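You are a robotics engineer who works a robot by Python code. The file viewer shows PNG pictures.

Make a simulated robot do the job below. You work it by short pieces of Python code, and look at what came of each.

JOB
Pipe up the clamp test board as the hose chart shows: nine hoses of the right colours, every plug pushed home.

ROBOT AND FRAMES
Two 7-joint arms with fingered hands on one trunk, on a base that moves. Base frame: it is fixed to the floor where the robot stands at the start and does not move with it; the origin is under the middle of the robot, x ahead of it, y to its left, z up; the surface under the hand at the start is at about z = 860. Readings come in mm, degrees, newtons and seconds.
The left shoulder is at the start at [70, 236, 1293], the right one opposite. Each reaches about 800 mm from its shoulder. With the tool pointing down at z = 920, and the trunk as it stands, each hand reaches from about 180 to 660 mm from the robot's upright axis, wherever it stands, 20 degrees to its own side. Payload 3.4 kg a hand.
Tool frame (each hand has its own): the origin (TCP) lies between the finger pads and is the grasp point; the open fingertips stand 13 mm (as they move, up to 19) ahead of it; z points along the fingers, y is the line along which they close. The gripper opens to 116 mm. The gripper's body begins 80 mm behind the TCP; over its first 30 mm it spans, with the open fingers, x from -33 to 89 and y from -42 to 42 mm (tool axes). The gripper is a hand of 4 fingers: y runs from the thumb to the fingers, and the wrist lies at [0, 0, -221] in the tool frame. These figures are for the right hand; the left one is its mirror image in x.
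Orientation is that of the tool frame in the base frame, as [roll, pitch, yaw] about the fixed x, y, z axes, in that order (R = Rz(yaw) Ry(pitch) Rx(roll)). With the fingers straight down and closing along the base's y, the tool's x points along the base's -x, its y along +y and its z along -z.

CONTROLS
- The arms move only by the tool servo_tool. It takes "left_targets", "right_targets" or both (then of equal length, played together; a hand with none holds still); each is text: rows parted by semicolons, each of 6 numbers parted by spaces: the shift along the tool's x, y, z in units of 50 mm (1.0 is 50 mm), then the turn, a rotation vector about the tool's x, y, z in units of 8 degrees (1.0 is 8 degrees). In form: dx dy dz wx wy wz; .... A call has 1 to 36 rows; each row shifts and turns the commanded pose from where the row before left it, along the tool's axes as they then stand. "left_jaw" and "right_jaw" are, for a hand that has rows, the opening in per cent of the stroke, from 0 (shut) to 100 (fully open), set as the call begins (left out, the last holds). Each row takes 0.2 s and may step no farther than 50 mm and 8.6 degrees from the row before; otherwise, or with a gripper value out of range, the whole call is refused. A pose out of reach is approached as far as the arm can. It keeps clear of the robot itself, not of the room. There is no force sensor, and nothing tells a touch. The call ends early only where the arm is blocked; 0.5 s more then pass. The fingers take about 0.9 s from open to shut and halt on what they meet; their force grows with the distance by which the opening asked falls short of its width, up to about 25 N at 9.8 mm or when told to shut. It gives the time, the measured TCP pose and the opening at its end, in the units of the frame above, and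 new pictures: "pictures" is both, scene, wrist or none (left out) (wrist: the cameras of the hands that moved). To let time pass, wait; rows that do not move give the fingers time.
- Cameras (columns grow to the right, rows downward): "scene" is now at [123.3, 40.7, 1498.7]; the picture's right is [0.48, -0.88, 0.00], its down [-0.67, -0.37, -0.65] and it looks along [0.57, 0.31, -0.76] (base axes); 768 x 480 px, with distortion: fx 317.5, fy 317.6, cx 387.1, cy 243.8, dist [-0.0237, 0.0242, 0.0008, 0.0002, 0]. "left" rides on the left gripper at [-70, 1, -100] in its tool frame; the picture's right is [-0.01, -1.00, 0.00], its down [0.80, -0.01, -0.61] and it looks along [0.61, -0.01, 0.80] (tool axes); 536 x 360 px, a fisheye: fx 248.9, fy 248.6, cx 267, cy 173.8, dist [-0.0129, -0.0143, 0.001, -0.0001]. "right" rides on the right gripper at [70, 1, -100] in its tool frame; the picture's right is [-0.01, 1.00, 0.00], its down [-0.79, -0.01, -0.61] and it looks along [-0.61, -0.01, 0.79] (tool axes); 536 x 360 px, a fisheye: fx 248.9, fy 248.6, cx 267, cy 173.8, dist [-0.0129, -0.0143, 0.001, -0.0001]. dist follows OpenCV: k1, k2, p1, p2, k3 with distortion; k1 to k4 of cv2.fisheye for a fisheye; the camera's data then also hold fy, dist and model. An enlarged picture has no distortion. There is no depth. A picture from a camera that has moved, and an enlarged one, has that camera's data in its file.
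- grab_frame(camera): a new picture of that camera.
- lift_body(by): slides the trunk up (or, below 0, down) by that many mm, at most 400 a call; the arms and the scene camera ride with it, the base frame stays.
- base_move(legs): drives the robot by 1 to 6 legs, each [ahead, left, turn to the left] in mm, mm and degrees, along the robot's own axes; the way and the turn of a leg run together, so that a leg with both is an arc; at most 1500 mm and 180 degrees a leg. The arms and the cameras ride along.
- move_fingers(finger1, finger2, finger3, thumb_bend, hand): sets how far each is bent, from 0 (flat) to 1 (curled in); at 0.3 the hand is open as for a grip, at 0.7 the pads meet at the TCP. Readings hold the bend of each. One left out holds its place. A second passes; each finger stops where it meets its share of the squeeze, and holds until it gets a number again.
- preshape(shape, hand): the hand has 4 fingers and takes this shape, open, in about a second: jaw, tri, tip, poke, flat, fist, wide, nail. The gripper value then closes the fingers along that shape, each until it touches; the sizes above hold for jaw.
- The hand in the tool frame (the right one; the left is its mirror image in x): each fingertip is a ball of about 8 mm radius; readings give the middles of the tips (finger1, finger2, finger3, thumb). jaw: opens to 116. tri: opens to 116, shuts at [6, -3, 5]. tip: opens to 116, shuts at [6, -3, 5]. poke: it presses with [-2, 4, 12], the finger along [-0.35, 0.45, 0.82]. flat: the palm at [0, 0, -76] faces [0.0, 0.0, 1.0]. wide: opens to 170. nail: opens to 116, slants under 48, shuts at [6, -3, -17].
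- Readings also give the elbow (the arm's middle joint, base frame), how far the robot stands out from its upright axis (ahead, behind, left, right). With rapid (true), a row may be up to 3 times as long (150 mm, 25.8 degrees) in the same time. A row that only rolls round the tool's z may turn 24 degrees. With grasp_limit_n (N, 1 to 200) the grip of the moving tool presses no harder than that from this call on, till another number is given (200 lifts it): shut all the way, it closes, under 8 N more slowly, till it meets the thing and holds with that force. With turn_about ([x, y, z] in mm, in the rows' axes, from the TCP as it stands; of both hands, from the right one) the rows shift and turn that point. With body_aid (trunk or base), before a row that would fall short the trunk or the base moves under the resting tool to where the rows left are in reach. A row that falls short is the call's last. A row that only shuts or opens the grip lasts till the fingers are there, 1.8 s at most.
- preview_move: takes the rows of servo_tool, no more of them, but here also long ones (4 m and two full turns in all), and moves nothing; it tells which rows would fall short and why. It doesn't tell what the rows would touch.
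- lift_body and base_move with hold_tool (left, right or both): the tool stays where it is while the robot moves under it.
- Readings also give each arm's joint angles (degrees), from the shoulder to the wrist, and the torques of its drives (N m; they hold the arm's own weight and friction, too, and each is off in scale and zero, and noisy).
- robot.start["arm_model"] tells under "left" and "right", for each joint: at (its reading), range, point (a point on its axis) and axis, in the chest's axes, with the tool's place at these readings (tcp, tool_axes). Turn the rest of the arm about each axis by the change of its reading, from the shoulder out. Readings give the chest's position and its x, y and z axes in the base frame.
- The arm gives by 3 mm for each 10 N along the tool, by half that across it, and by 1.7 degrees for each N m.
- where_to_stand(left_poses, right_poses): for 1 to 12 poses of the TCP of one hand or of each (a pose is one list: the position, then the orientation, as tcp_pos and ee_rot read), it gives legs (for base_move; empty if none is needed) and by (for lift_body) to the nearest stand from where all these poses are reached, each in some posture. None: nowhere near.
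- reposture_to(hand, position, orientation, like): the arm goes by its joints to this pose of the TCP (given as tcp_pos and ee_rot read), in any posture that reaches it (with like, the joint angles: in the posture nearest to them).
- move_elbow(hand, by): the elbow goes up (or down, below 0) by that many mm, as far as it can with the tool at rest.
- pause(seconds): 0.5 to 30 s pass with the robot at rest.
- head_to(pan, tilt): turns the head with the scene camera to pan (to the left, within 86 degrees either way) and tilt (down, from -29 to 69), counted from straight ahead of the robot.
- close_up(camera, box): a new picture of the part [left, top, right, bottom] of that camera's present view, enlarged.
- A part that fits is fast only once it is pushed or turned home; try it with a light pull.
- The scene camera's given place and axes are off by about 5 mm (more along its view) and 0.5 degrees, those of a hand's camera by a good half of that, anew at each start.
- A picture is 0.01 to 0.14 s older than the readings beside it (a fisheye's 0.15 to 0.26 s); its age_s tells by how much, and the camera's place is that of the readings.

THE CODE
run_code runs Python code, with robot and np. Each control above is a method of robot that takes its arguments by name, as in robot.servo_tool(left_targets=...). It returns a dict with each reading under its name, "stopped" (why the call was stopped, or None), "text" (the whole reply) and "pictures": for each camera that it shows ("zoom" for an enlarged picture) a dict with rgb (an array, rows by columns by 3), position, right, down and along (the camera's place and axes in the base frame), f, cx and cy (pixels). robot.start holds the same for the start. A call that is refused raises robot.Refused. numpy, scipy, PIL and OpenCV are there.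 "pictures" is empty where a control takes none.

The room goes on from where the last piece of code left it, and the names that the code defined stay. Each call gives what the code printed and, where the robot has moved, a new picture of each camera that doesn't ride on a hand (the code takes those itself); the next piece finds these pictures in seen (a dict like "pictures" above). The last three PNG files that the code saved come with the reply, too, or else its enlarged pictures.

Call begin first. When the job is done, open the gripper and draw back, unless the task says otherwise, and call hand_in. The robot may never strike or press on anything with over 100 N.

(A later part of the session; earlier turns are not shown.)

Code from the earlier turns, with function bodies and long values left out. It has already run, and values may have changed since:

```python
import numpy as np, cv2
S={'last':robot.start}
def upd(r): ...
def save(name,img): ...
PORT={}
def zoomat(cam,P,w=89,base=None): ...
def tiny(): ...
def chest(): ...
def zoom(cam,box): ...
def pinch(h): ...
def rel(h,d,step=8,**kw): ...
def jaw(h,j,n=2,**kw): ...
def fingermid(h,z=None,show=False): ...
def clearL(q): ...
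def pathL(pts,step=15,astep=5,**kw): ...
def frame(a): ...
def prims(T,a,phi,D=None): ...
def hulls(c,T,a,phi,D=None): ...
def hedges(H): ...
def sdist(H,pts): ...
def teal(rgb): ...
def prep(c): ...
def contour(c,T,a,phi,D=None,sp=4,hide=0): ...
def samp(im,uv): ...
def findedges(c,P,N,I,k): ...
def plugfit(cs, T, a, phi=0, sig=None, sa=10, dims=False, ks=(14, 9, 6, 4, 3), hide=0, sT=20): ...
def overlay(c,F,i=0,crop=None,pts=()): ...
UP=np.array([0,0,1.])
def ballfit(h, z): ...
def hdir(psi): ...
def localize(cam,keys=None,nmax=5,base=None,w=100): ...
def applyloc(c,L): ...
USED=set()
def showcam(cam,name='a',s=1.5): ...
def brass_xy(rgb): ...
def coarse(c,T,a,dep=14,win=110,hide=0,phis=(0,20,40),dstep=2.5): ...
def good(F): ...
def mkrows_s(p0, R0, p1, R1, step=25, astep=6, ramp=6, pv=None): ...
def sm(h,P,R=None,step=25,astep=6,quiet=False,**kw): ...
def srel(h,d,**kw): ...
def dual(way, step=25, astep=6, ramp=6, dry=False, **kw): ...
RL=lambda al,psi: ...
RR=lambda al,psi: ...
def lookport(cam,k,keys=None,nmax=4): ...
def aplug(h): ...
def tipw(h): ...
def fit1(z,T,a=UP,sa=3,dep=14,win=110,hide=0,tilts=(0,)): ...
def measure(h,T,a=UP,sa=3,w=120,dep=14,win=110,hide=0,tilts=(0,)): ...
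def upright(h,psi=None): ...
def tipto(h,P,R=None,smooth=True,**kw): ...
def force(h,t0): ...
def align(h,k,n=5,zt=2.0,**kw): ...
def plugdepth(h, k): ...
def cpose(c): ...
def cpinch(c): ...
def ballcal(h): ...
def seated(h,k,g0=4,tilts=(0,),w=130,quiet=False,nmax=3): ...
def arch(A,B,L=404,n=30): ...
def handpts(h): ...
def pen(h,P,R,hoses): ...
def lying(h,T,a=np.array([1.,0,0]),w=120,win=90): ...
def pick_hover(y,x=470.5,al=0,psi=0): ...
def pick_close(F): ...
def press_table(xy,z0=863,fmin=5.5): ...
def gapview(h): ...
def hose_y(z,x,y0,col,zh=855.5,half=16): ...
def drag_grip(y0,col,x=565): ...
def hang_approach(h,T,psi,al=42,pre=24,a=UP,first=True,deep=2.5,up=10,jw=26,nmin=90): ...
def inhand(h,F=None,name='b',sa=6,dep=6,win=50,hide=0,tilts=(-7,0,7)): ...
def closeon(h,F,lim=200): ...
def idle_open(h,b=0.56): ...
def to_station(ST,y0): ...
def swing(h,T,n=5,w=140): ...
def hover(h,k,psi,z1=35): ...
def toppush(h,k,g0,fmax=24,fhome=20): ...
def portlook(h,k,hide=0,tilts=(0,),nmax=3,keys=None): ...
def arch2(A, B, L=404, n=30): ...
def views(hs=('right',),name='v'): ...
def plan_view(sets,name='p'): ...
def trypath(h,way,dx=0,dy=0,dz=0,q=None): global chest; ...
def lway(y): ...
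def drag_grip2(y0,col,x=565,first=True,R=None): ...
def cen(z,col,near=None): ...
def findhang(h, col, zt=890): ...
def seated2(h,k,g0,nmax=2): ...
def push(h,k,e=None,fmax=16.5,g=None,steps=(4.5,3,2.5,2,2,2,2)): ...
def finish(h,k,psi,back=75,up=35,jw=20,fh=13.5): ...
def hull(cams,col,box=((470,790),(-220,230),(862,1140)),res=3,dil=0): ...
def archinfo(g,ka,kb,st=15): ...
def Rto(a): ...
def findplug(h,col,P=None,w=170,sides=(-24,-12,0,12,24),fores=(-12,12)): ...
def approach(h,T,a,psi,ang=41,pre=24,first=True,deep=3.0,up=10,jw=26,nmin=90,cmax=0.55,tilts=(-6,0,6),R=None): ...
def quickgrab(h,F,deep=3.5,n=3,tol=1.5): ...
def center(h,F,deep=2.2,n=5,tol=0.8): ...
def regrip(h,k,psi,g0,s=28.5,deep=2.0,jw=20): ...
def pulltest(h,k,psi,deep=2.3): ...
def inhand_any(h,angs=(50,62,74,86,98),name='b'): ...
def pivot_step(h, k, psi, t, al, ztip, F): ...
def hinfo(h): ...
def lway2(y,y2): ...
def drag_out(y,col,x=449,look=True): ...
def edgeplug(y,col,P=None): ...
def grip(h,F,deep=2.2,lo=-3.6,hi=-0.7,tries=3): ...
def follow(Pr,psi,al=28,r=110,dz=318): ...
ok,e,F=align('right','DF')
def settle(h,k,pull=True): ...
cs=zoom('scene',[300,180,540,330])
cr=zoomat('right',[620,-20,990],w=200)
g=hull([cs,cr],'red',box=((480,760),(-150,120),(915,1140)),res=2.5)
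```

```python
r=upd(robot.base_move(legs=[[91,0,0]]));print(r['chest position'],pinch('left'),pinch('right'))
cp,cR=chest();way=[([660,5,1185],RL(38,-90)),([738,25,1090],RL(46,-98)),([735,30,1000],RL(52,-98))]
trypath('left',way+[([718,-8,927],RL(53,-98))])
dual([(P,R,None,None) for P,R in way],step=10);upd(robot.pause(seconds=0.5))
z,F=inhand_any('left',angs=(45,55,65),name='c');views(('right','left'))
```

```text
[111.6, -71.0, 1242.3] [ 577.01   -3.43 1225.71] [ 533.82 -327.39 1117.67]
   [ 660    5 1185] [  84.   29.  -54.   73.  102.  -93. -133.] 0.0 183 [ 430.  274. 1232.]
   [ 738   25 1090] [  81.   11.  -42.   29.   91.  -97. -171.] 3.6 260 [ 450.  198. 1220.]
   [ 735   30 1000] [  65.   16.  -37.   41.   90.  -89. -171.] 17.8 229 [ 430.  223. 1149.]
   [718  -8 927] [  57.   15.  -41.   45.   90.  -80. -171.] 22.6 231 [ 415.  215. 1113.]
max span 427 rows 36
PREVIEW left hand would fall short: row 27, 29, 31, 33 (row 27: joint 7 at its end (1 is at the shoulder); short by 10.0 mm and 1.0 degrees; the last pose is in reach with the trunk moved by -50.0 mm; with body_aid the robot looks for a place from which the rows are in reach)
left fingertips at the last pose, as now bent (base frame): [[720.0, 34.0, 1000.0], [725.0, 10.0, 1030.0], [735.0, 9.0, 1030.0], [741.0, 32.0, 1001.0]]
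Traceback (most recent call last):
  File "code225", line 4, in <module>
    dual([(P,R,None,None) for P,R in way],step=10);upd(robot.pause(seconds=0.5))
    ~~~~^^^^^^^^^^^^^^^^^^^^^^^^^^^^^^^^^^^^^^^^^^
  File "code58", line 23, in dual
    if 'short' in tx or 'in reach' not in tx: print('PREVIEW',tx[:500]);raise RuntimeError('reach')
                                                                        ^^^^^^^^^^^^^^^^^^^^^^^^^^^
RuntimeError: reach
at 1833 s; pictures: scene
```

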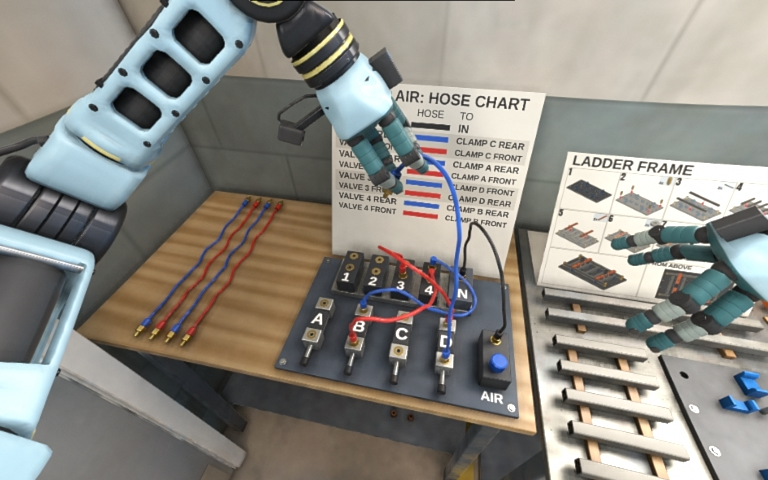

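```python
for psi in (-82,-86):
    way=[([660,5,1185],RL(38,-82)),([733,25,1090],RL(46,psi)),([730,30,1000],RL(52,psi))]
    trypath('left',way+[([718,-8,927],RL(53,psi))])
way=[([660,5,1185],RL(38,-82)),([733,25,1090],RL(46,-83)),([730,30,1000],RL(52,-83))]
dual([(P,R,None,None) for P,R in way],step=10);upd(robot.pause(seconds=0.5))
z,F=inhand_any('left',angs=(45,55,65),name='c');views(('right','left'))
```

```text
[ 660    5 1185] [  83.   31.  -54.   79.  100.  -89. -124.] 0.0 169 [ 424.  286. 1229.]
   [ 733   25 1090] [  74.   27.  -53.   58.  100.  -81. -147.] 0.0 190 [ 428.  265. 1190.]
   [ 730   30 1000] [  62.   28.  -51.   57.  103.  -73. -158.] 0.0 177 [ 410.  271. 1141.]
   [718  -8 927] [  55.   23.  -53.   54.  102.  -65. -163.] 0.0 195 [ 403.  249. 1109.]
   [ 660    5 1185] [  83.   31.  -54.   79.  100.  -89. -124.] 0.0 169 [ 424.  286. 1229.]
   [ 733   25 1090] [  76.   24.  -53.   53.  101.  -84. -152.] 0.0 202 [ 434.  254. 1195.]
   [ 730   30 1000] [  64.   25.  -51.   51.  104.  -77. -164.] 0.0 192 [ 418.  258. 1147.]
   [718  -8 927] [  58.   20.  -52.   48.  103.  -70. -169.] 0.0 210 [ 411.  236. 1116.]
max span 424 rows 36
L [ 730.82   31.02 1000.22] [0.82 1.02 0.22] [  61.   27.  -49.   57.  102.  -74. -159.] clear 180 
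R [ 533.62 -327.19 1117.77] [-0.2  0.2  0.1] [ 86.  83. -73. 114. -59.  78.  42.]
left angle 53.1 side 1.5 s 26.4 out -5.5 lat 3.2 cost 0.13 172
at 1841 s; pictures: scene, c.png, v.png
```

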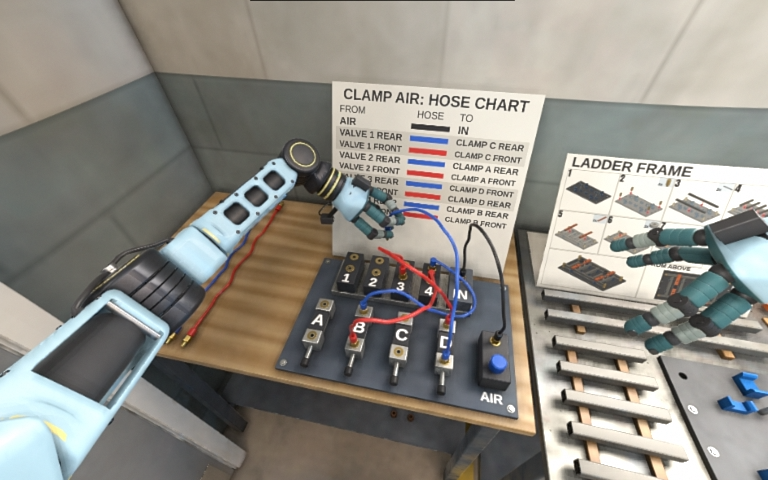

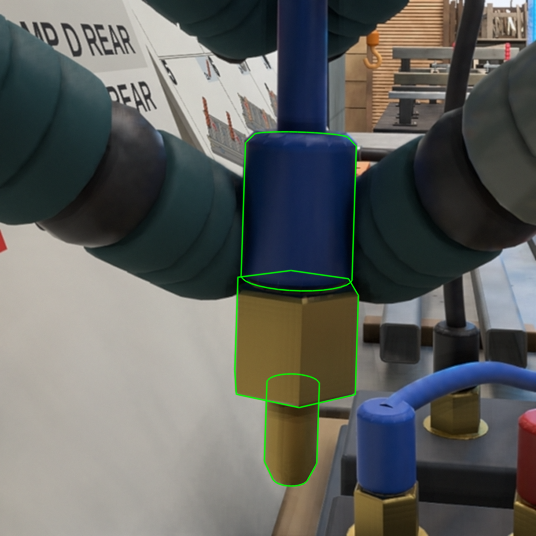

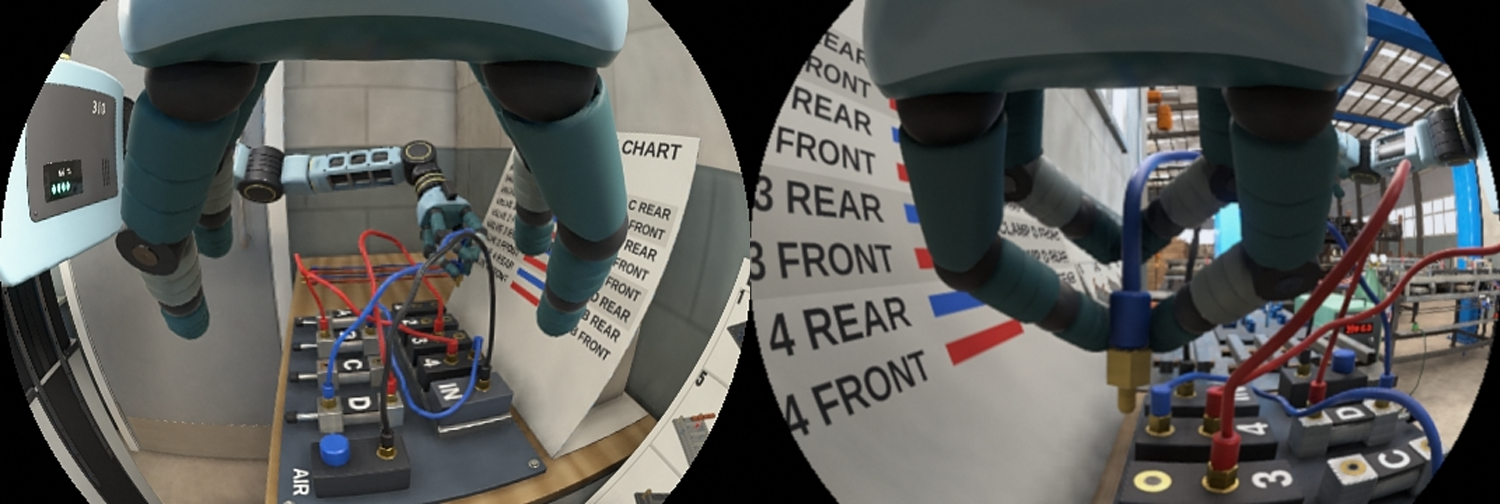

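```python
def plugpts(k): return PORT[k]+np.arange(4,26,2)[:,None]*UP
for al in (53,44):
    for psi in (-80,-85,-90):
        print(al,psi,[round(pen('left',PORT['V3R']+[0,0,dz]+4*hdir(psi),RL(al,psi),[plugpts('V3F')])+3.6,1) for dz in (15,23,28,33)])
ok,e,F=hover('left','V3R',-84,z1=30);print(ok,e,np.round(S['last']['left_joint angles']),hinfo('left'));showcam('left','l')
```

```text
53 -80 [np.float64(11.7), np.float64(8.0), np.float64(3.4), np.float64(-0.9)]
53 -85 [np.float64(10.0), np.float64(7.0), np.float64(3.0), np.float64(-0.5)]
53 -90 [np.float64(7.6), np.float64(5.3), np.float64(2.9), np.float64(-0.5)]
44 -80 [np.float64(11.7), np.float64(6.5), np.float64(1.8), np.float64(-1.7)]
44 -85 [np.float64(10.8), np.float64(6.0), np.float64(2.3), np.float64(-1.2)]
44 -90 [np.float64(8.7), np.float64(4.8), np.float64(2.4), np.float64(-1.2)]
left pinch [721.12 -12.68 970.19] err [-0.82  0.39  1.77] q [  59.   23.  -52.   56.  102.  -69. -159.] clear 197
left in hand: angle 51.8 side 1.4 s 25.9 out -6.9 lat 3.1 cost 0.29 178
left pinch [722.3  -13.12 944.45] err [ 0.34  1.32 -0.5 ] q [  59.   20.  -53.   51.  102.  -70. -162.] clear 209
tip-port [-0.92 -1.9   7.49] axis [0.   0.01 1.  ] cost 0.37 152 ['V3R', 'CR'] res 0.01
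tip-port [ 0.68 -1.02  1.76] axis [0.   0.01 1.  ] cost 0.27 154 ['V3R', 'CR'] res 0.00
tip-port [-0.21  0.67  1.86] axis [0.   0.01 1.  ] cost 0.24 162 ['V3R', 'CR'] res 0.00
True [-0.21  0.67  1.86] [  58.   20.  -52.   50.  102.  -70. -163.] angle 51.5 s 25.9 out -6.2 lat 3.2
at 1850 s; pictures: scene, a.png, l.png
```

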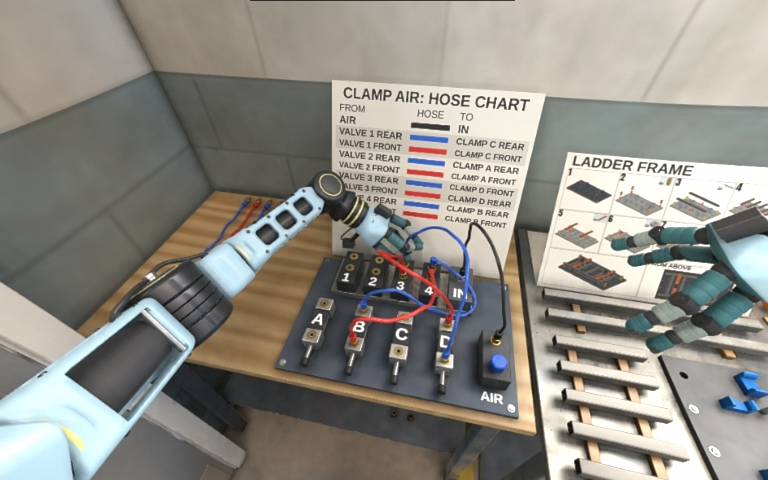

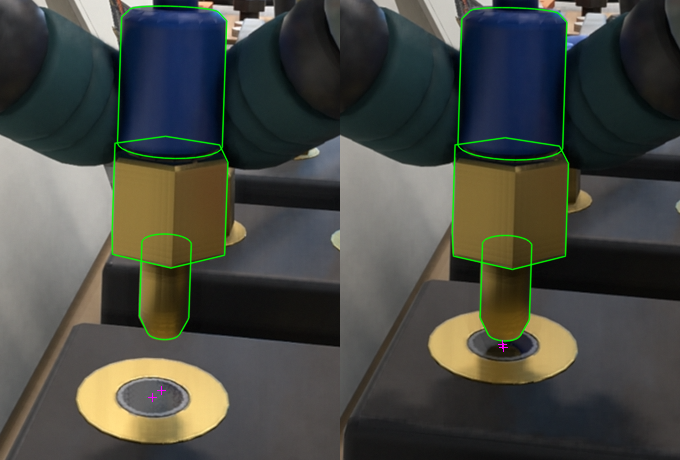

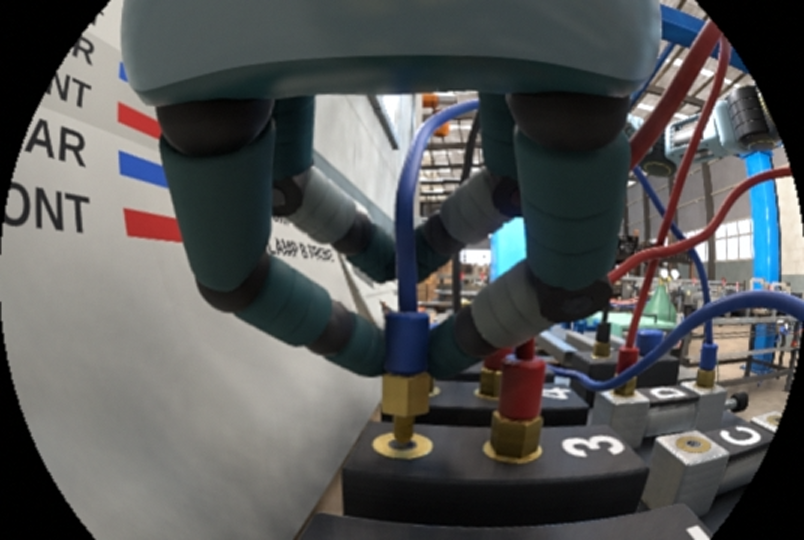

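```python
home,f,g=push('left','V3R',e,steps=(4,2.5),fmax=9);print(home,f,g);showcam('left','l')
```

```text
down 6.9 gap 7.6 s 25.8 foot [-0.08  0.57] axis [ 0.02 -0.06] pinch [ 3.85 -5.65] force [-0.72  0.72  5.95] cost 0.42 127
down 4.0 gap 5.8 s 25.4 foot [0.03 0.23] axis [ 0.03 -0.05] pinch [ 4.22 -5.88] force [-0.5   0.3   8.89] cost 0.43 130
down 2.5 gap 5.2 s 25.3 foot [ 0.14 -0.01] axis [ 0.02 -0.03] pinch [ 4.2  -5.97] force [-0.6   0.46 11.79] cost 0.36 128
False [-0.6   0.46 11.79] 5.185926513216145
at 1854 s; pictures: scene, a.png, l.png
```

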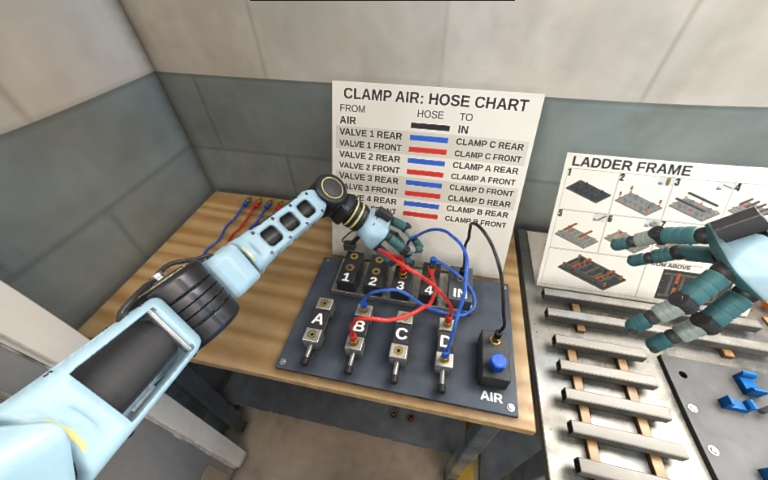

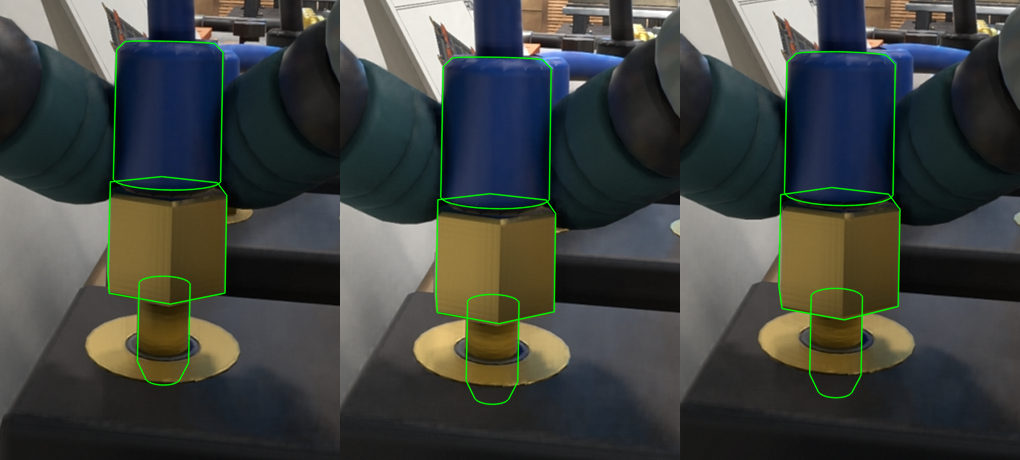

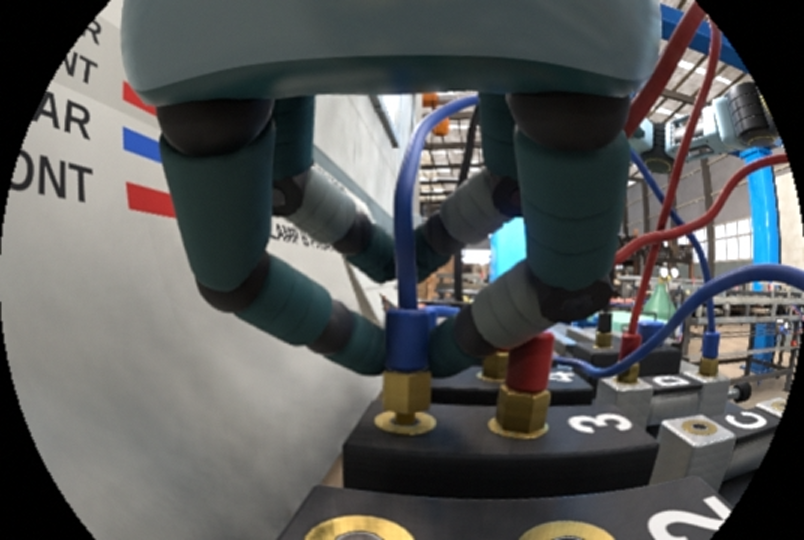

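```python
def toppush(h,k,g0,fmax=22,fhome=12,jw=16,lat=None):
    r=jaw(h,jw,5);upd(robot.pause(seconds=0.5));z,F=seated2(h,k,g0);ims=[overlay(z,F)[20:480,100:440]];print('  open: gap %.1f'%F['gap'],F['a'],F['pin'])
    g=F['gap'];off=np.zeros(2) if lat is None else lat
    for it in range(5):
        tgt=np.r_[F['foot'][:2]*0.5+F['a'][:2]*27+off,g+39.5];d=tgt-F['pin'];print('  top off',d,'gap %.1f'%g)
        if it and np.hypot(*d[:2])<1.3 and d[2]<2.5: break
        rel(h,d*0.9,step=5);upd(robot.pause(seconds=0.5));z,F=seated2(h,k,g);g=F['gap']
    r=jaw(h,4,5);upd(robot.pause(seconds=0.5));t0=np.array(S['last'][h+'_joint torques']);S['t0']=t0
    for dz in [6-d[2],4,3,2.5,2,2,2,2,2]:
        rel(h,[0,0,-dz],step=2);upd(robot.pause(seconds=0.5));z,F=seated2(h,k,max(g-1.5,0));f=force(h,t0);g=F['gap']
        print('  gap %.1f'%g,'axis',F['a'][:2],'pinch',F['pin'],'force',f,'cost %.2f'%F['cost'])
        if (g<0.9 and f[2]>fhome) or f[2]>fmax or F['pin'][2]<max(g,0)+27: break
    ims.append(z['rgb'][::-1,::-1][20:480,100:440])
    rel(h,[0,0,max(f[2],0)*0.45+3],step=3);r=jaw(h,jw+2,5);upd(robot.pause(seconds=0.5));z,F=seated2(h,k,0.3);print('  end gap %.1f'%F['gap'],F['a']);ims.append(z['rgb'][::-1,::-1][20:480,100:440]);save('a',np.hstack(ims));return F['gap']
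rel('left',[0,0,4.5],step=2)
g=toppush('left','V3R',5.2,lat=np.array([1.0,0.]));print(g);showcam('left','l')
```

```text
open: gap 5.0 [0.05 0.04 1.  ] [ 6.17 -4.69 18.92]
  top off [-3.54  6.06 25.59] gap 5.0
  top off [2.12 3.3  3.73] gap 5.3
  top off [-0.04  0.49 -0.38] gap 5.2
  gap 5.3 axis [0.01 0.06] pinch [ 2.59  2.84 40.32] force [-1.24  0.25  4.33] cost 0.15
  gap 5.1 axis [0.01 0.07] pinch [ 2.02  2.38 38.56] force [-1.48  0.61  9.73] cost 0.13
  gap 3.0 axis [-0.04  0.15] pinch [ 1.41  1.89 36.39] force [-1.23  0.73 11.51] cost 0.41
  gap 3.7 axis [ 0.01 -0.12] pinch [ 2.24  3.14 29.02] force [-1.29  1.86  1.85] cost 0.35
  end gap 4.1 [-0.   -0.07  1.  ]
4.077340877827851
at 1873 s; pictures: scene, a.png, l.png
```

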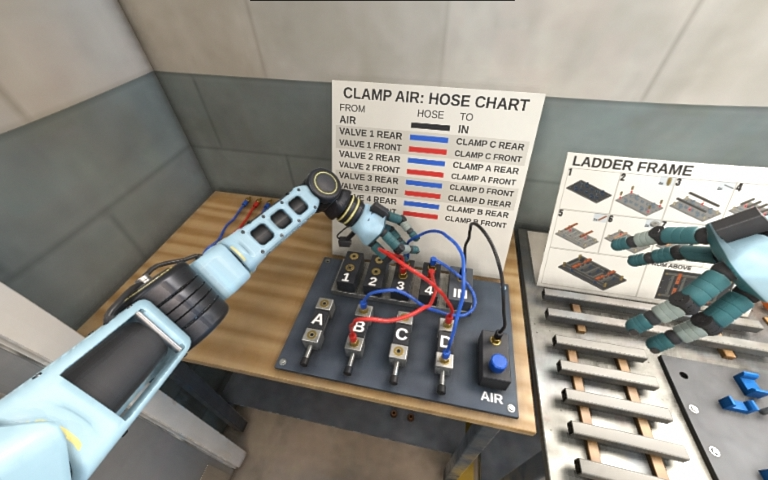

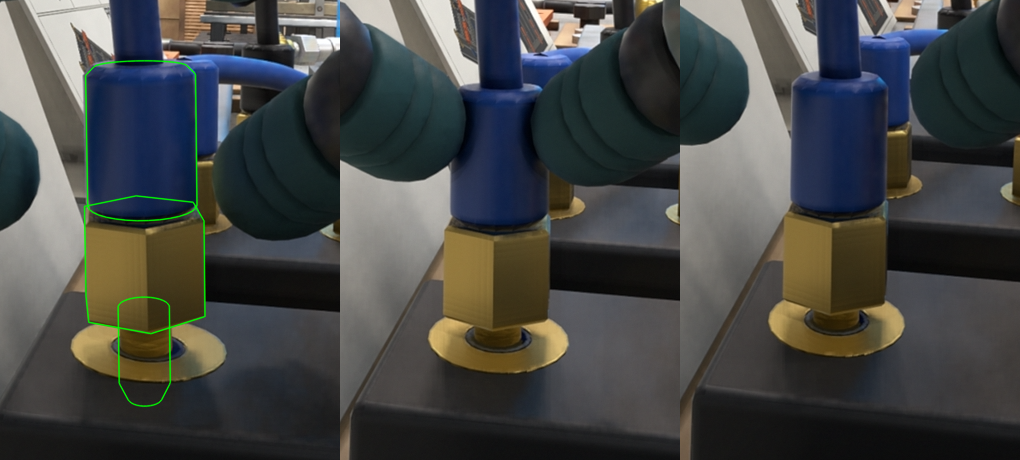

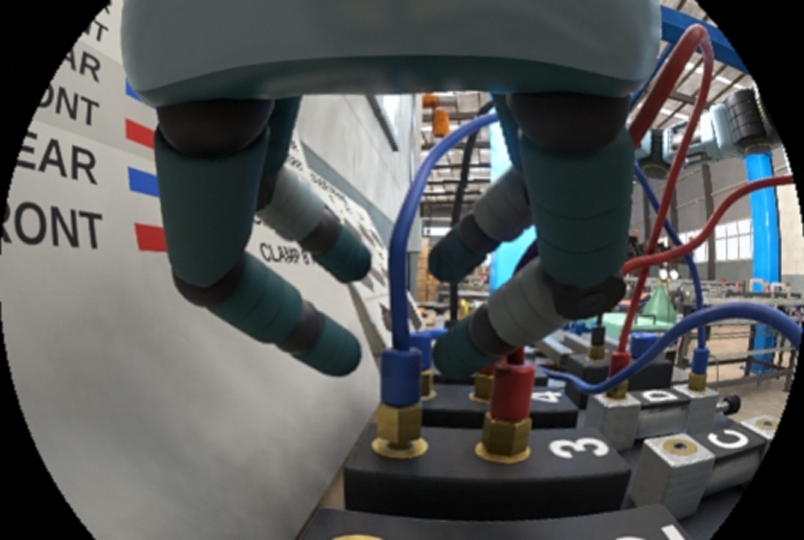

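```python
def toppush(h,k,g0,psi,fmax=22,fhome=12,jw=17,deep=2.0,jc=2.5):
    r=jaw(h,jw,4);upd(robot.pause(seconds=0.5));z,F=seated2(h,k,g0);ims=[overlay(z,F)[20:480,100:440]];print('  open: gap %.1f'%F['gap'],F['a'],F['pin'])
    g=F['gap'];off=(deep*hdir(psi)+(1.2*hdir(psi+90) if h=='left' else 0))[:2]
    for it in range(6):
        tgt=np.r_[F['a'][:2]*(g+32)+off,g+39];d=tgt-F['pin'];print('  top off',d,'gap %.1f'%g,F['a'][:2])
        if it and np.hypot(*d[:2])<0.9 and abs(d[2])<2.0: break
        rel(h,d*0.9,step=5);upd(robot.pause(seconds=0.5));z,F=seated2(h,k,g);g=F['gap']
    r=jaw(h,jc,5);upd(robot.pause(seconds=0.5));t0=np.array(S['last'][h+'_joint torques']);S['t0']=t0
    z,F=seated2(h,k,g);print('  closed',F['a'][:2],F['pin'])
    for dz in [5.5-d[2],3.5,3,2.5,2,2,2,2,2]:
        la=np.clip((off-F['pin'][:2])*0.6,-1.2,1.2)
        rel(h,np.r_[la,-dz],step=2);upd(robot.pause(seconds=0.5));z,F=seated2(h,k,max(g-1.5,0));f=force(h,t0);g=F['gap']
        print('  gap %.1f'%g,'axis',F['a'][:2],'pinch',F['pin'],'force',f,'cost %.2f'%F['cost'])
        if (g<0.9 and f[2]>fhome) or f[2]>fmax or F['pin'][2]<max(g,0)+27: break
    ims.append(z['rgb'][::-1,::-1][20:480,100:440])
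    rel(h,[0,0,max(f[2],0)*0.45+3],step=3);r=jaw(h,jw+1,5);upd(robot.pause(seconds=0.5));z,F=seated2(h,k,0.3);print('  end gap %.1f'%F['gap'],F['a']);ims.append(z['rgb'][::-1,::-1][20:480,100:440]);save('a',np.hstack(ims));return F['gap']
g=toppush('left','V3R',4.1,-84);print(g);showcam('left','l')
```

```text
open: gap 3.4 [ 0.02 -0.19  0.98] [ 1.83  2.67 32.13]
  top off [  0.17 -11.14  10.29] gap 3.4 [ 0.02 -0.19]
  top off [-0.94  6.67  2.41] gap 4.6 [0.   0.03]
  top off [-1.2  -0.07 -1.01] gap 4.5 [-0.01 -0.  ]
  top off [0.81 0.26 0.46] gap 4.6 [0.   0.03]
  closed [-0.02  0.02] [ 0.71 -0.76 43.3 ]
  gap 4.5 axis [-0.02 -0.02] pinch [ 1.29 -1.59 41.46] force [-0.57  0.21  7.32] cost 0.18
  gap 1.5 axis [-0.02 -0.01] pinch [ 1.89 -1.23 37.79] force [-0.04 -0.27  7.85] cost 0.24
  gap 0.9 axis [-0.04 -0.01] pinch [ 0.69 -1.16 36.66] force [-0.78  0.33 10.05] cost 0.27
  gap -1.7 axis [-0.  -0.1] pinch [ 1.48 -1.61 35.39] force [-0.22  0.8  14.36] cost 0.32
  end gap 0.6 [-0.   -0.01  1.  ]
0.6358674855658819
at 1891 s; pictures: scene, a.png, l.png
```

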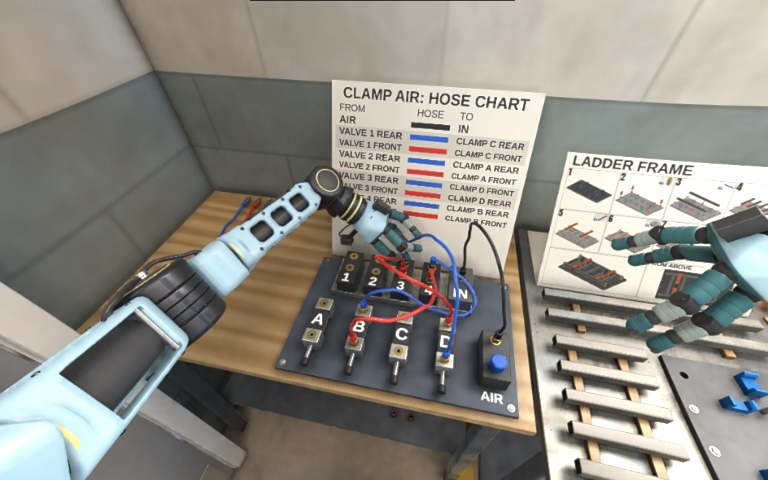

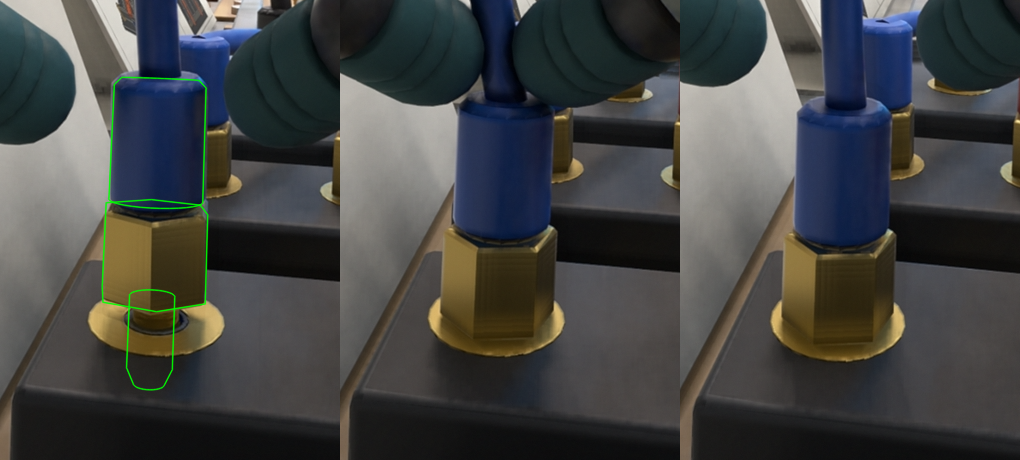

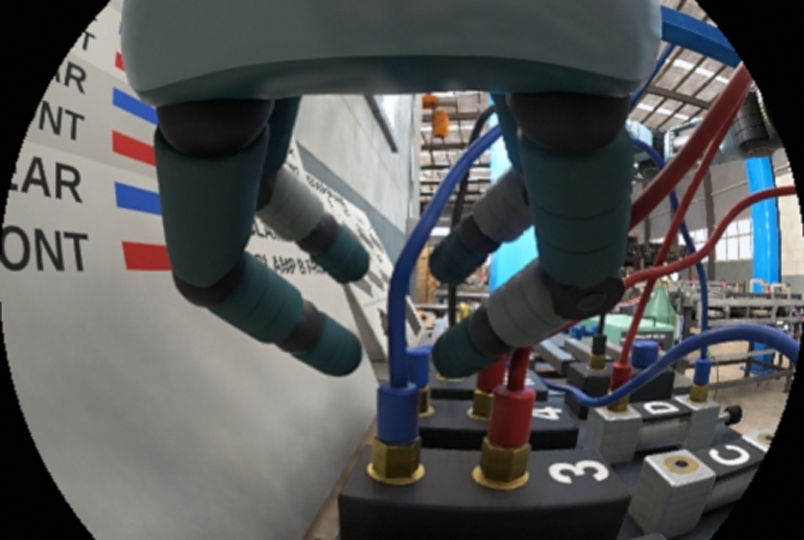

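```python
def pulltest(h,k,psi,deep=2.2,zg=17.5,jw=20):
    for it in range(4):
        z,F=seated2(h,k,0.4);tgt=np.r_[0,0,zg]+deep*hdir(psi)+(1.2*hdir(psi+90) if h=='left' else 0);d=tgt-F['pin']
        if np.hypot(*d[:2])<1.1 and abs(d[2])<1.5: break
        rel(h,d*0.9,step=3);upd(robot.pause(seconds=0.5))
    jaw(h,0,1,grasp_limit_n=200);upd(robot.pause(seconds=0.7));S['t0']=np.array(S['last'][h+'_joint torques'])
    rel(h,[0,0,2.2],step=2);upd(robot.pause(seconds=0.5));f=force(h,S['t0']);z,F=seated2(h,k,0.4);print('pull',f,'gap %.1f'%F['gap'],F['pin'])
    rel(h,[0,0,-3.5],step=2);jaw(h,jw,5);upd(robot.pause(seconds=0.5));z2,F2=seated2(h,k,0.4);print('after: gap %.1f'%F2['gap'],F2['a'])
    save('b',np.hstack([z['rgb'][::-1,::-1][20:480,100:440],z2['rgb'][::-1,::-1][20:480,100:440]]));return F2['gap']
g=pulltest('left','V3R',-84,zg=24,jw=17)
if g<1.2:
    USED.add('V3R');srel('left',[0,0,12],step=4);jaw('left',22,3);srel('left',-75*hdir(-84)+[8,0,30],step=8);upd(robot.pause(seconds=0.5));views(('right','left'));save('s',zoom('scene',[290,190,530,340])['rgb'])
```

```text
pull [ 0.71  0.03 -5.22] gap -2.3 [ 1.38 -2.84 25.06]
after: gap -1.7 [ 0.02 -0.09  1.  ]
left pinch [720.83  -8.71 946.95] err [-0.71 -1.2   0.5 ] q [  58.   22.  -52.   53.  102.  -70. -162.] clear 204
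left pinch [718.91  65.95 978.03] err [-2.59  0.31  1.1 ] q [  59.   30.  -48.   55.  104.  -78. -164.] clear 165
at 1908 s; pictures: scene, b.png, v.png, s.png
```

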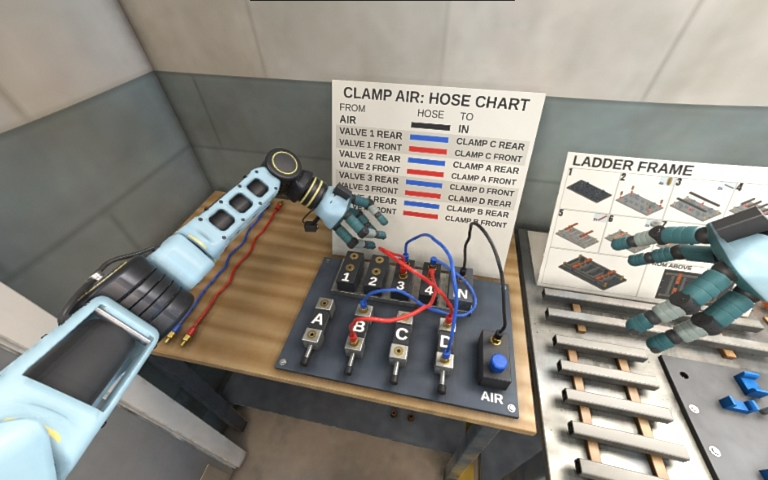

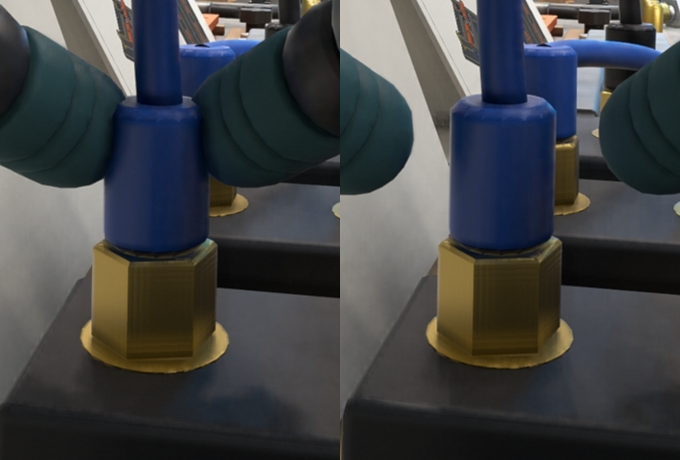

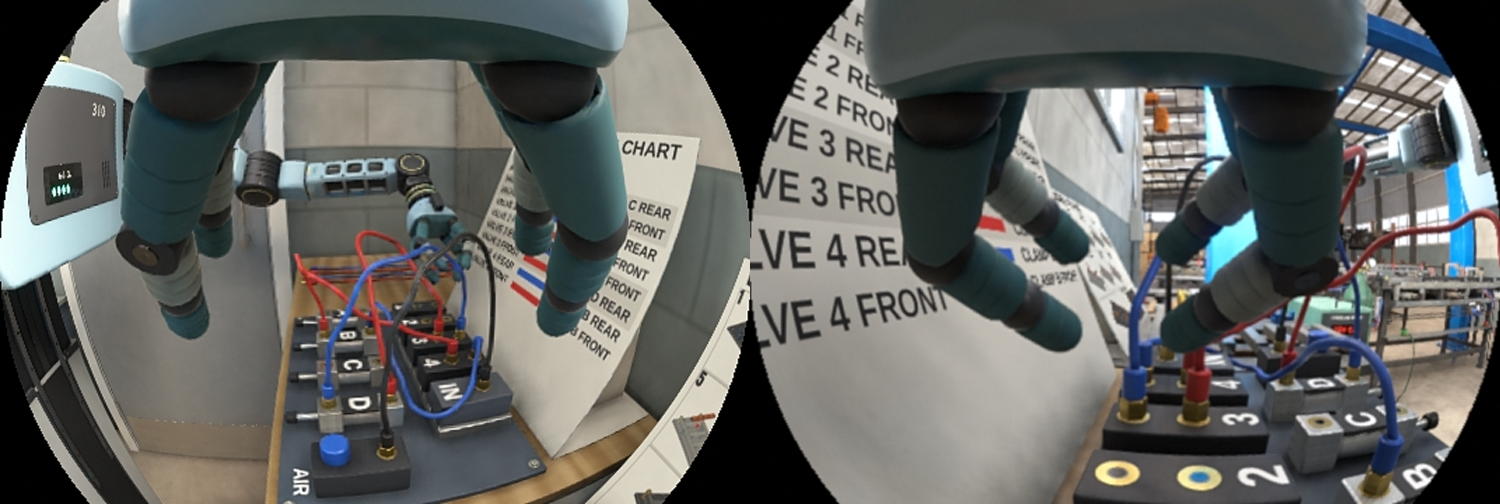

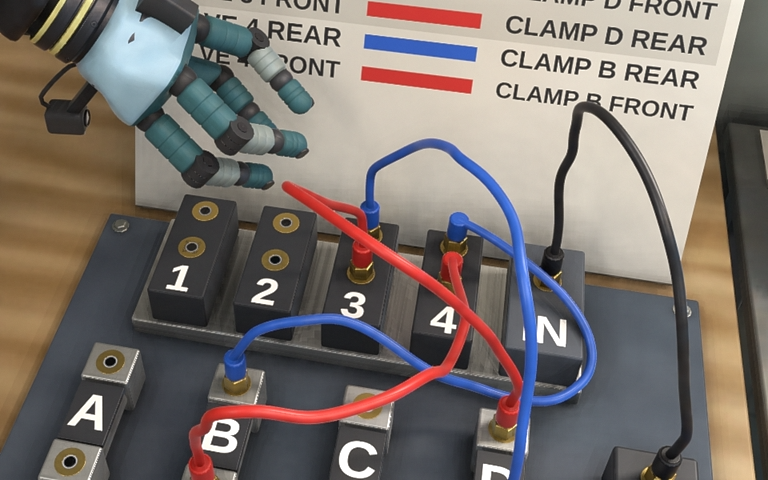

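```python
sm('left',[715,150,1060],RL(42,-70),step=15)
sm('left',[720,260,1080],RL(28,-30),step=20)
r=upd(robot.base_move(legs=[[-90,0,0]]));print(r['chest position'],pinch('left'),pinch('right'))
cp,cR=chest()
def lway3(y,y2,ps): return [([577,y,890],RL(20,ps)),([565,y,860],RL(20,ps)),([449,y2,864],RL(20,ps)),([388,y2,885],RL(15,ps)),([378,y2,845],RL(-6,0)),([390,y2,822],RL(-6,0)),([400,y2,885],RL(-2,0)),([490,y2-10,1000],RL(10,0)),([550,y2-30,1130],RL(18,-5)),([540,y2-50,1255],RL(26,-15))]
for dy in (0,-40):
    print(dy);trypath('left',lway3(442,438,0),0,dy)
```

```text
left pinch [ 716.6   151.72 1057.88] err [ 1.6   1.72 -2.12] q [  66.   45.  -50.   72.   99.  -78. -141.] clear 97
left pinch [ 719.54  257.89 1081.26] err [-0.46 -2.11  1.26] q [  72.   54.  -55.   80.   80.  -80. -100.] clear 63
[21.5, -70.4, 1242.0] [ 629.84  258.79 1080.46] [ 443.96 -327.68 1116.37]
0
   [577 442 890] [ 54.  61. -59.  61.  78. -61. -94.] 0.0 45 [ 221.  392. 1164.]
   [565 442 860] [ 50.  62. -59.  61.  78. -57. -94.] 0.0 42 [ 214.  393. 1156.]
   [449 438 864] [ 40.  88. -68.  94.  84. -43. -82.] 0.0 16 [ 119.  436. 1224.]
   [388 438 885] [ 40.  99. -70. 105.  87. -44. -82.] 0.0 13 [  85.  438. 1263.]
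   [378 438 845] [ 45.  81. -70.  86.  85. -71. -86.] 0.0 20 [ 145.  429. 1200.]
   [390 438 822] [ 45.  76. -71.  79.  84. -70. -87.] 0.0 22 [ 160.  422. 1183.]
   [400 438 885] [ 48.  83. -67.  89.  86. -73. -85.] 0.0 18 [ 139.  432. 1212.]
   [ 490  428 1000] [ 61.  79. -59.  86.  83. -82. -84.] 0.0 27 [ 164.  427. 1218.]
   [ 550  408 1130] [ 79.  67. -55.  76.  79. -95. -90.] 0.0 45 [ 215.  408. 1235.]
   [ 540  388 1255] [  93.   64.  -50.   73.   81. -106.  -98.] 0.0 57 [ 227.  400. 1269.]
-40
   [577 442 890] [  56.   58.  -57.   49.   80.  -62. -105.] 0.0 73 [ 233.  344. 1163.]
   [565 442 860] [  51.   59.  -57.   50.   82.  -58. -105.] 0.0 66 [ 225.  345. 1154.]
   [449 438 864] [ 40.  88. -67.  86.  91. -43. -93.] 0.0 27 [ 121.  396. 1222.]
   [388 438 885] [ 39.  99. -69.  97.  95. -44. -93.] 0.0 13 [  87.  398. 1262.]
   [378 438 845] [ 45.  80. -70.  77.  88. -71. -94.] 0.0 34 [ 148.  388. 1197.]
   [390 438 822] [ 45.  75. -70.  71.  87. -70. -95.] 0.0 40 [ 164.  381. 1180.]
   [400 438 885] [ 48.  83. -67.  80.  88. -73. -93.] 0.0 34 [ 142.  392. 1210.]
   [ 490  428 1000] [ 62.  78. -59.  78.  84. -82. -92.] 0.0 46 [ 167.  386. 1218.]
   [ 550  408 1130] [ 81.  67. -55.  68.  79. -95. -98.] 0.0 69 [ 217.  367. 1239.]
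   [ 540  388 1255] [  96.   64.  -51.   65.   79. -106. -106.] 0.0 80 [ 227.  359. 1275.]
at 1916 s; pictures: scene
```

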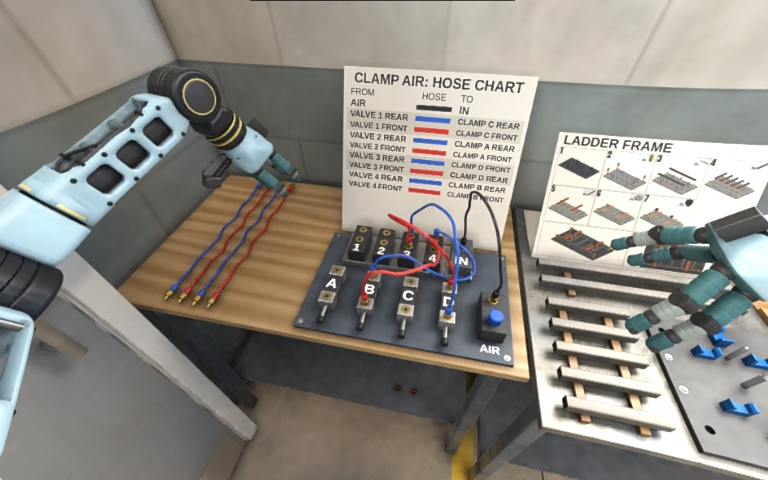

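```python
sm('left',[600,400,960],RL(20,0),step=20,left_jaw=15)
y,w=drag_grip2(407,'red')
if y is not None:
    sm('left',[530,350,865],RL(20,8),step=8)
    sm('left',[451,288,864],RL(20,12),step=8);rel('left',[0,0,-2],step=2);jaw('left',20,5);srel('left',[0,0,50],step=10)
    sm('left',[560,400,950],RL(20,0),step=20,left_jaw=15);upd(robot.pause(seconds=0.5));save('s',zoom('scene',[130,170,370,400])['rgb'])
```

```text
left pinch [598.88 399.2  961.49] err [-1.12 -0.8   1.49] q [ 61.  60. -56.  69.  73. -72. -86.] clear 61
left pinch [576.03 406.08 888.49] err [-0.97 -0.92 -1.51] q [ 51.  62. -57.  69.  73. -61. -86.] clear 57
hose y 411.0
  z 860.1 [-0.69  0.32  3.77]
  z 860.7 [-0.42 -0.18  7.05]
[[-19.3, 13.4, 4.4], [18.3, 12.8, 3.5], [19.2, -13.9, 4.7], [-17.9, -14.0, 4.1]]
[[-18.8, 6.6, 5.9], [18.9, 6.0, 6.2], [19.0, -5.3, 5.7], [-17.6, -7.2, 5.5]]
gap 14.399999999999999 [564.75 412.51 862.66]
left pinch [528.59 351.38 863.93] err [-1.41  1.38 -1.07] q [ 43.  69. -59.  91.  64. -60. -59.] clear 72
left pinch [451.99 286.99 864.88] err [ 0.99 -1.01  0.88] q [ 36.  78. -60. 116.  53. -62. -33.] clear 69
left pinch [450.69 286.79 911.88] err [-1.18 -0.4   0.47] q [ 40.  81. -57. 120.  59. -67. -35.] clear 64
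left pinch [562.58 401.23 949.57] err [ 2.58  1.23 -0.43] q [ 53.  68. -52.  80.  74. -70. -83.] clear 47
at 1949 s; pictures: scene, a.png, s.png
```

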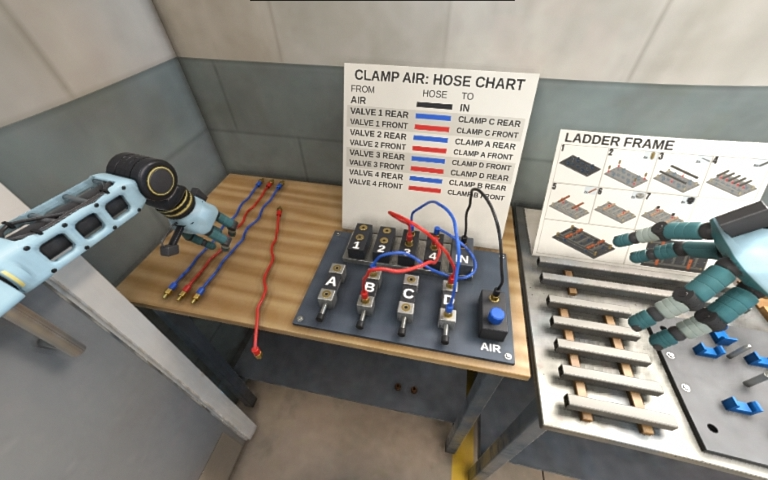

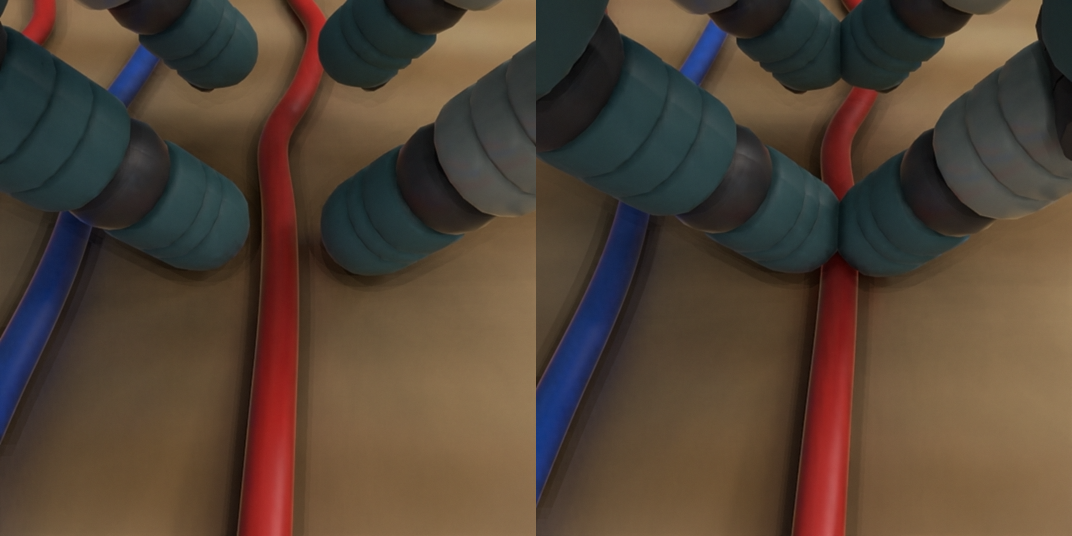

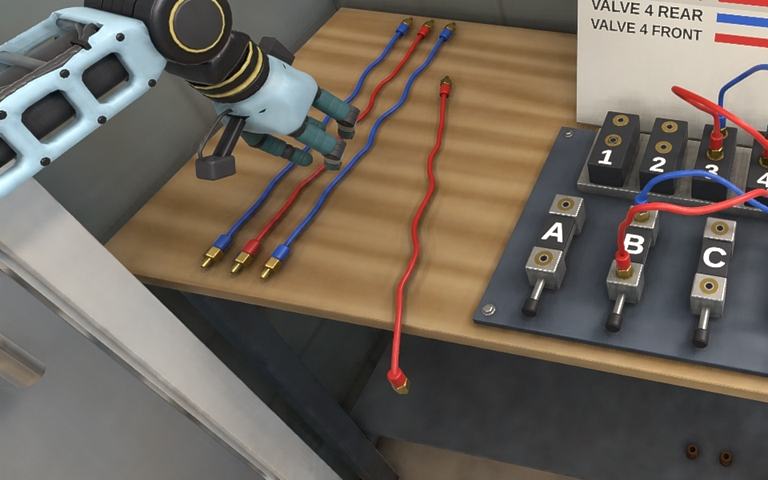

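```python
y,w=drag_grip2(444,'blue')
if y is not None:
    sm('left',[520,412,865],RL(20,6),step=8)
    sm('left',[449,372,864],RL(20,10),step=8);rel('left',[0,0,-2],step=2);jaw('left',20,5);srel('left',[0,0,36],step=10)
    sm('left',[392,362,885],RL(24,10),step=12,left_jaw=26);upd(robot.pause(seconds=1.0))
    z=zoomat('left',[385,355,815],w=190);save('b',z['rgb'][::-1,::-1]);save('s',zoom('scene',[130,170,370,400])['rgb'])
```

```text
left pinch [576.   443.59 890.82] err [-1.   -0.41  0.82] q [ 50.  61. -53.  63.  75. -63. -94.] clear 41
hose y 446.75
  z 859.1 [-0.3   0.12  2.94]
  z 860.1 [-0.51  0.56  6.57]
[[-19.7, 12.5, 5.3], [19.4, 13.7, 5.5], [19.1, -14.0, 5.4], [-19.3, -13.5, 5.3]]
[[-19.4, 9.6, 5.7], [18.9, 5.7, 6.1], [19.0, -6.5, 5.9], [-19.6, -5.0, 6.5]]
gap 14.2 [564.62 447.8  862.89]
left pinch [518.38 412.71 865.34] err [-1.62  0.71  0.34] q [ 38.  73. -53.  84.  72. -56. -73.] clear 42
left pinch [447.44 371.88 864.48] err [-1.56 -0.12  0.48] q [ 30.  86. -56. 107.  64. -50. -50.] clear 60
left pinch [449.6  372.03 898.44] err [ 1.18 -0.5   1.23] q [ 32.  90. -54. 111.  68. -54. -52.] clear 58
left pinch [391.93 363.19 884.21] err [-0.07  1.19 -0.79] q [ 33. 102. -67. 124.  55. -40. -36.] clear 58
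at 1977 s; pictures: scene, a.png, b.png, s.png
```

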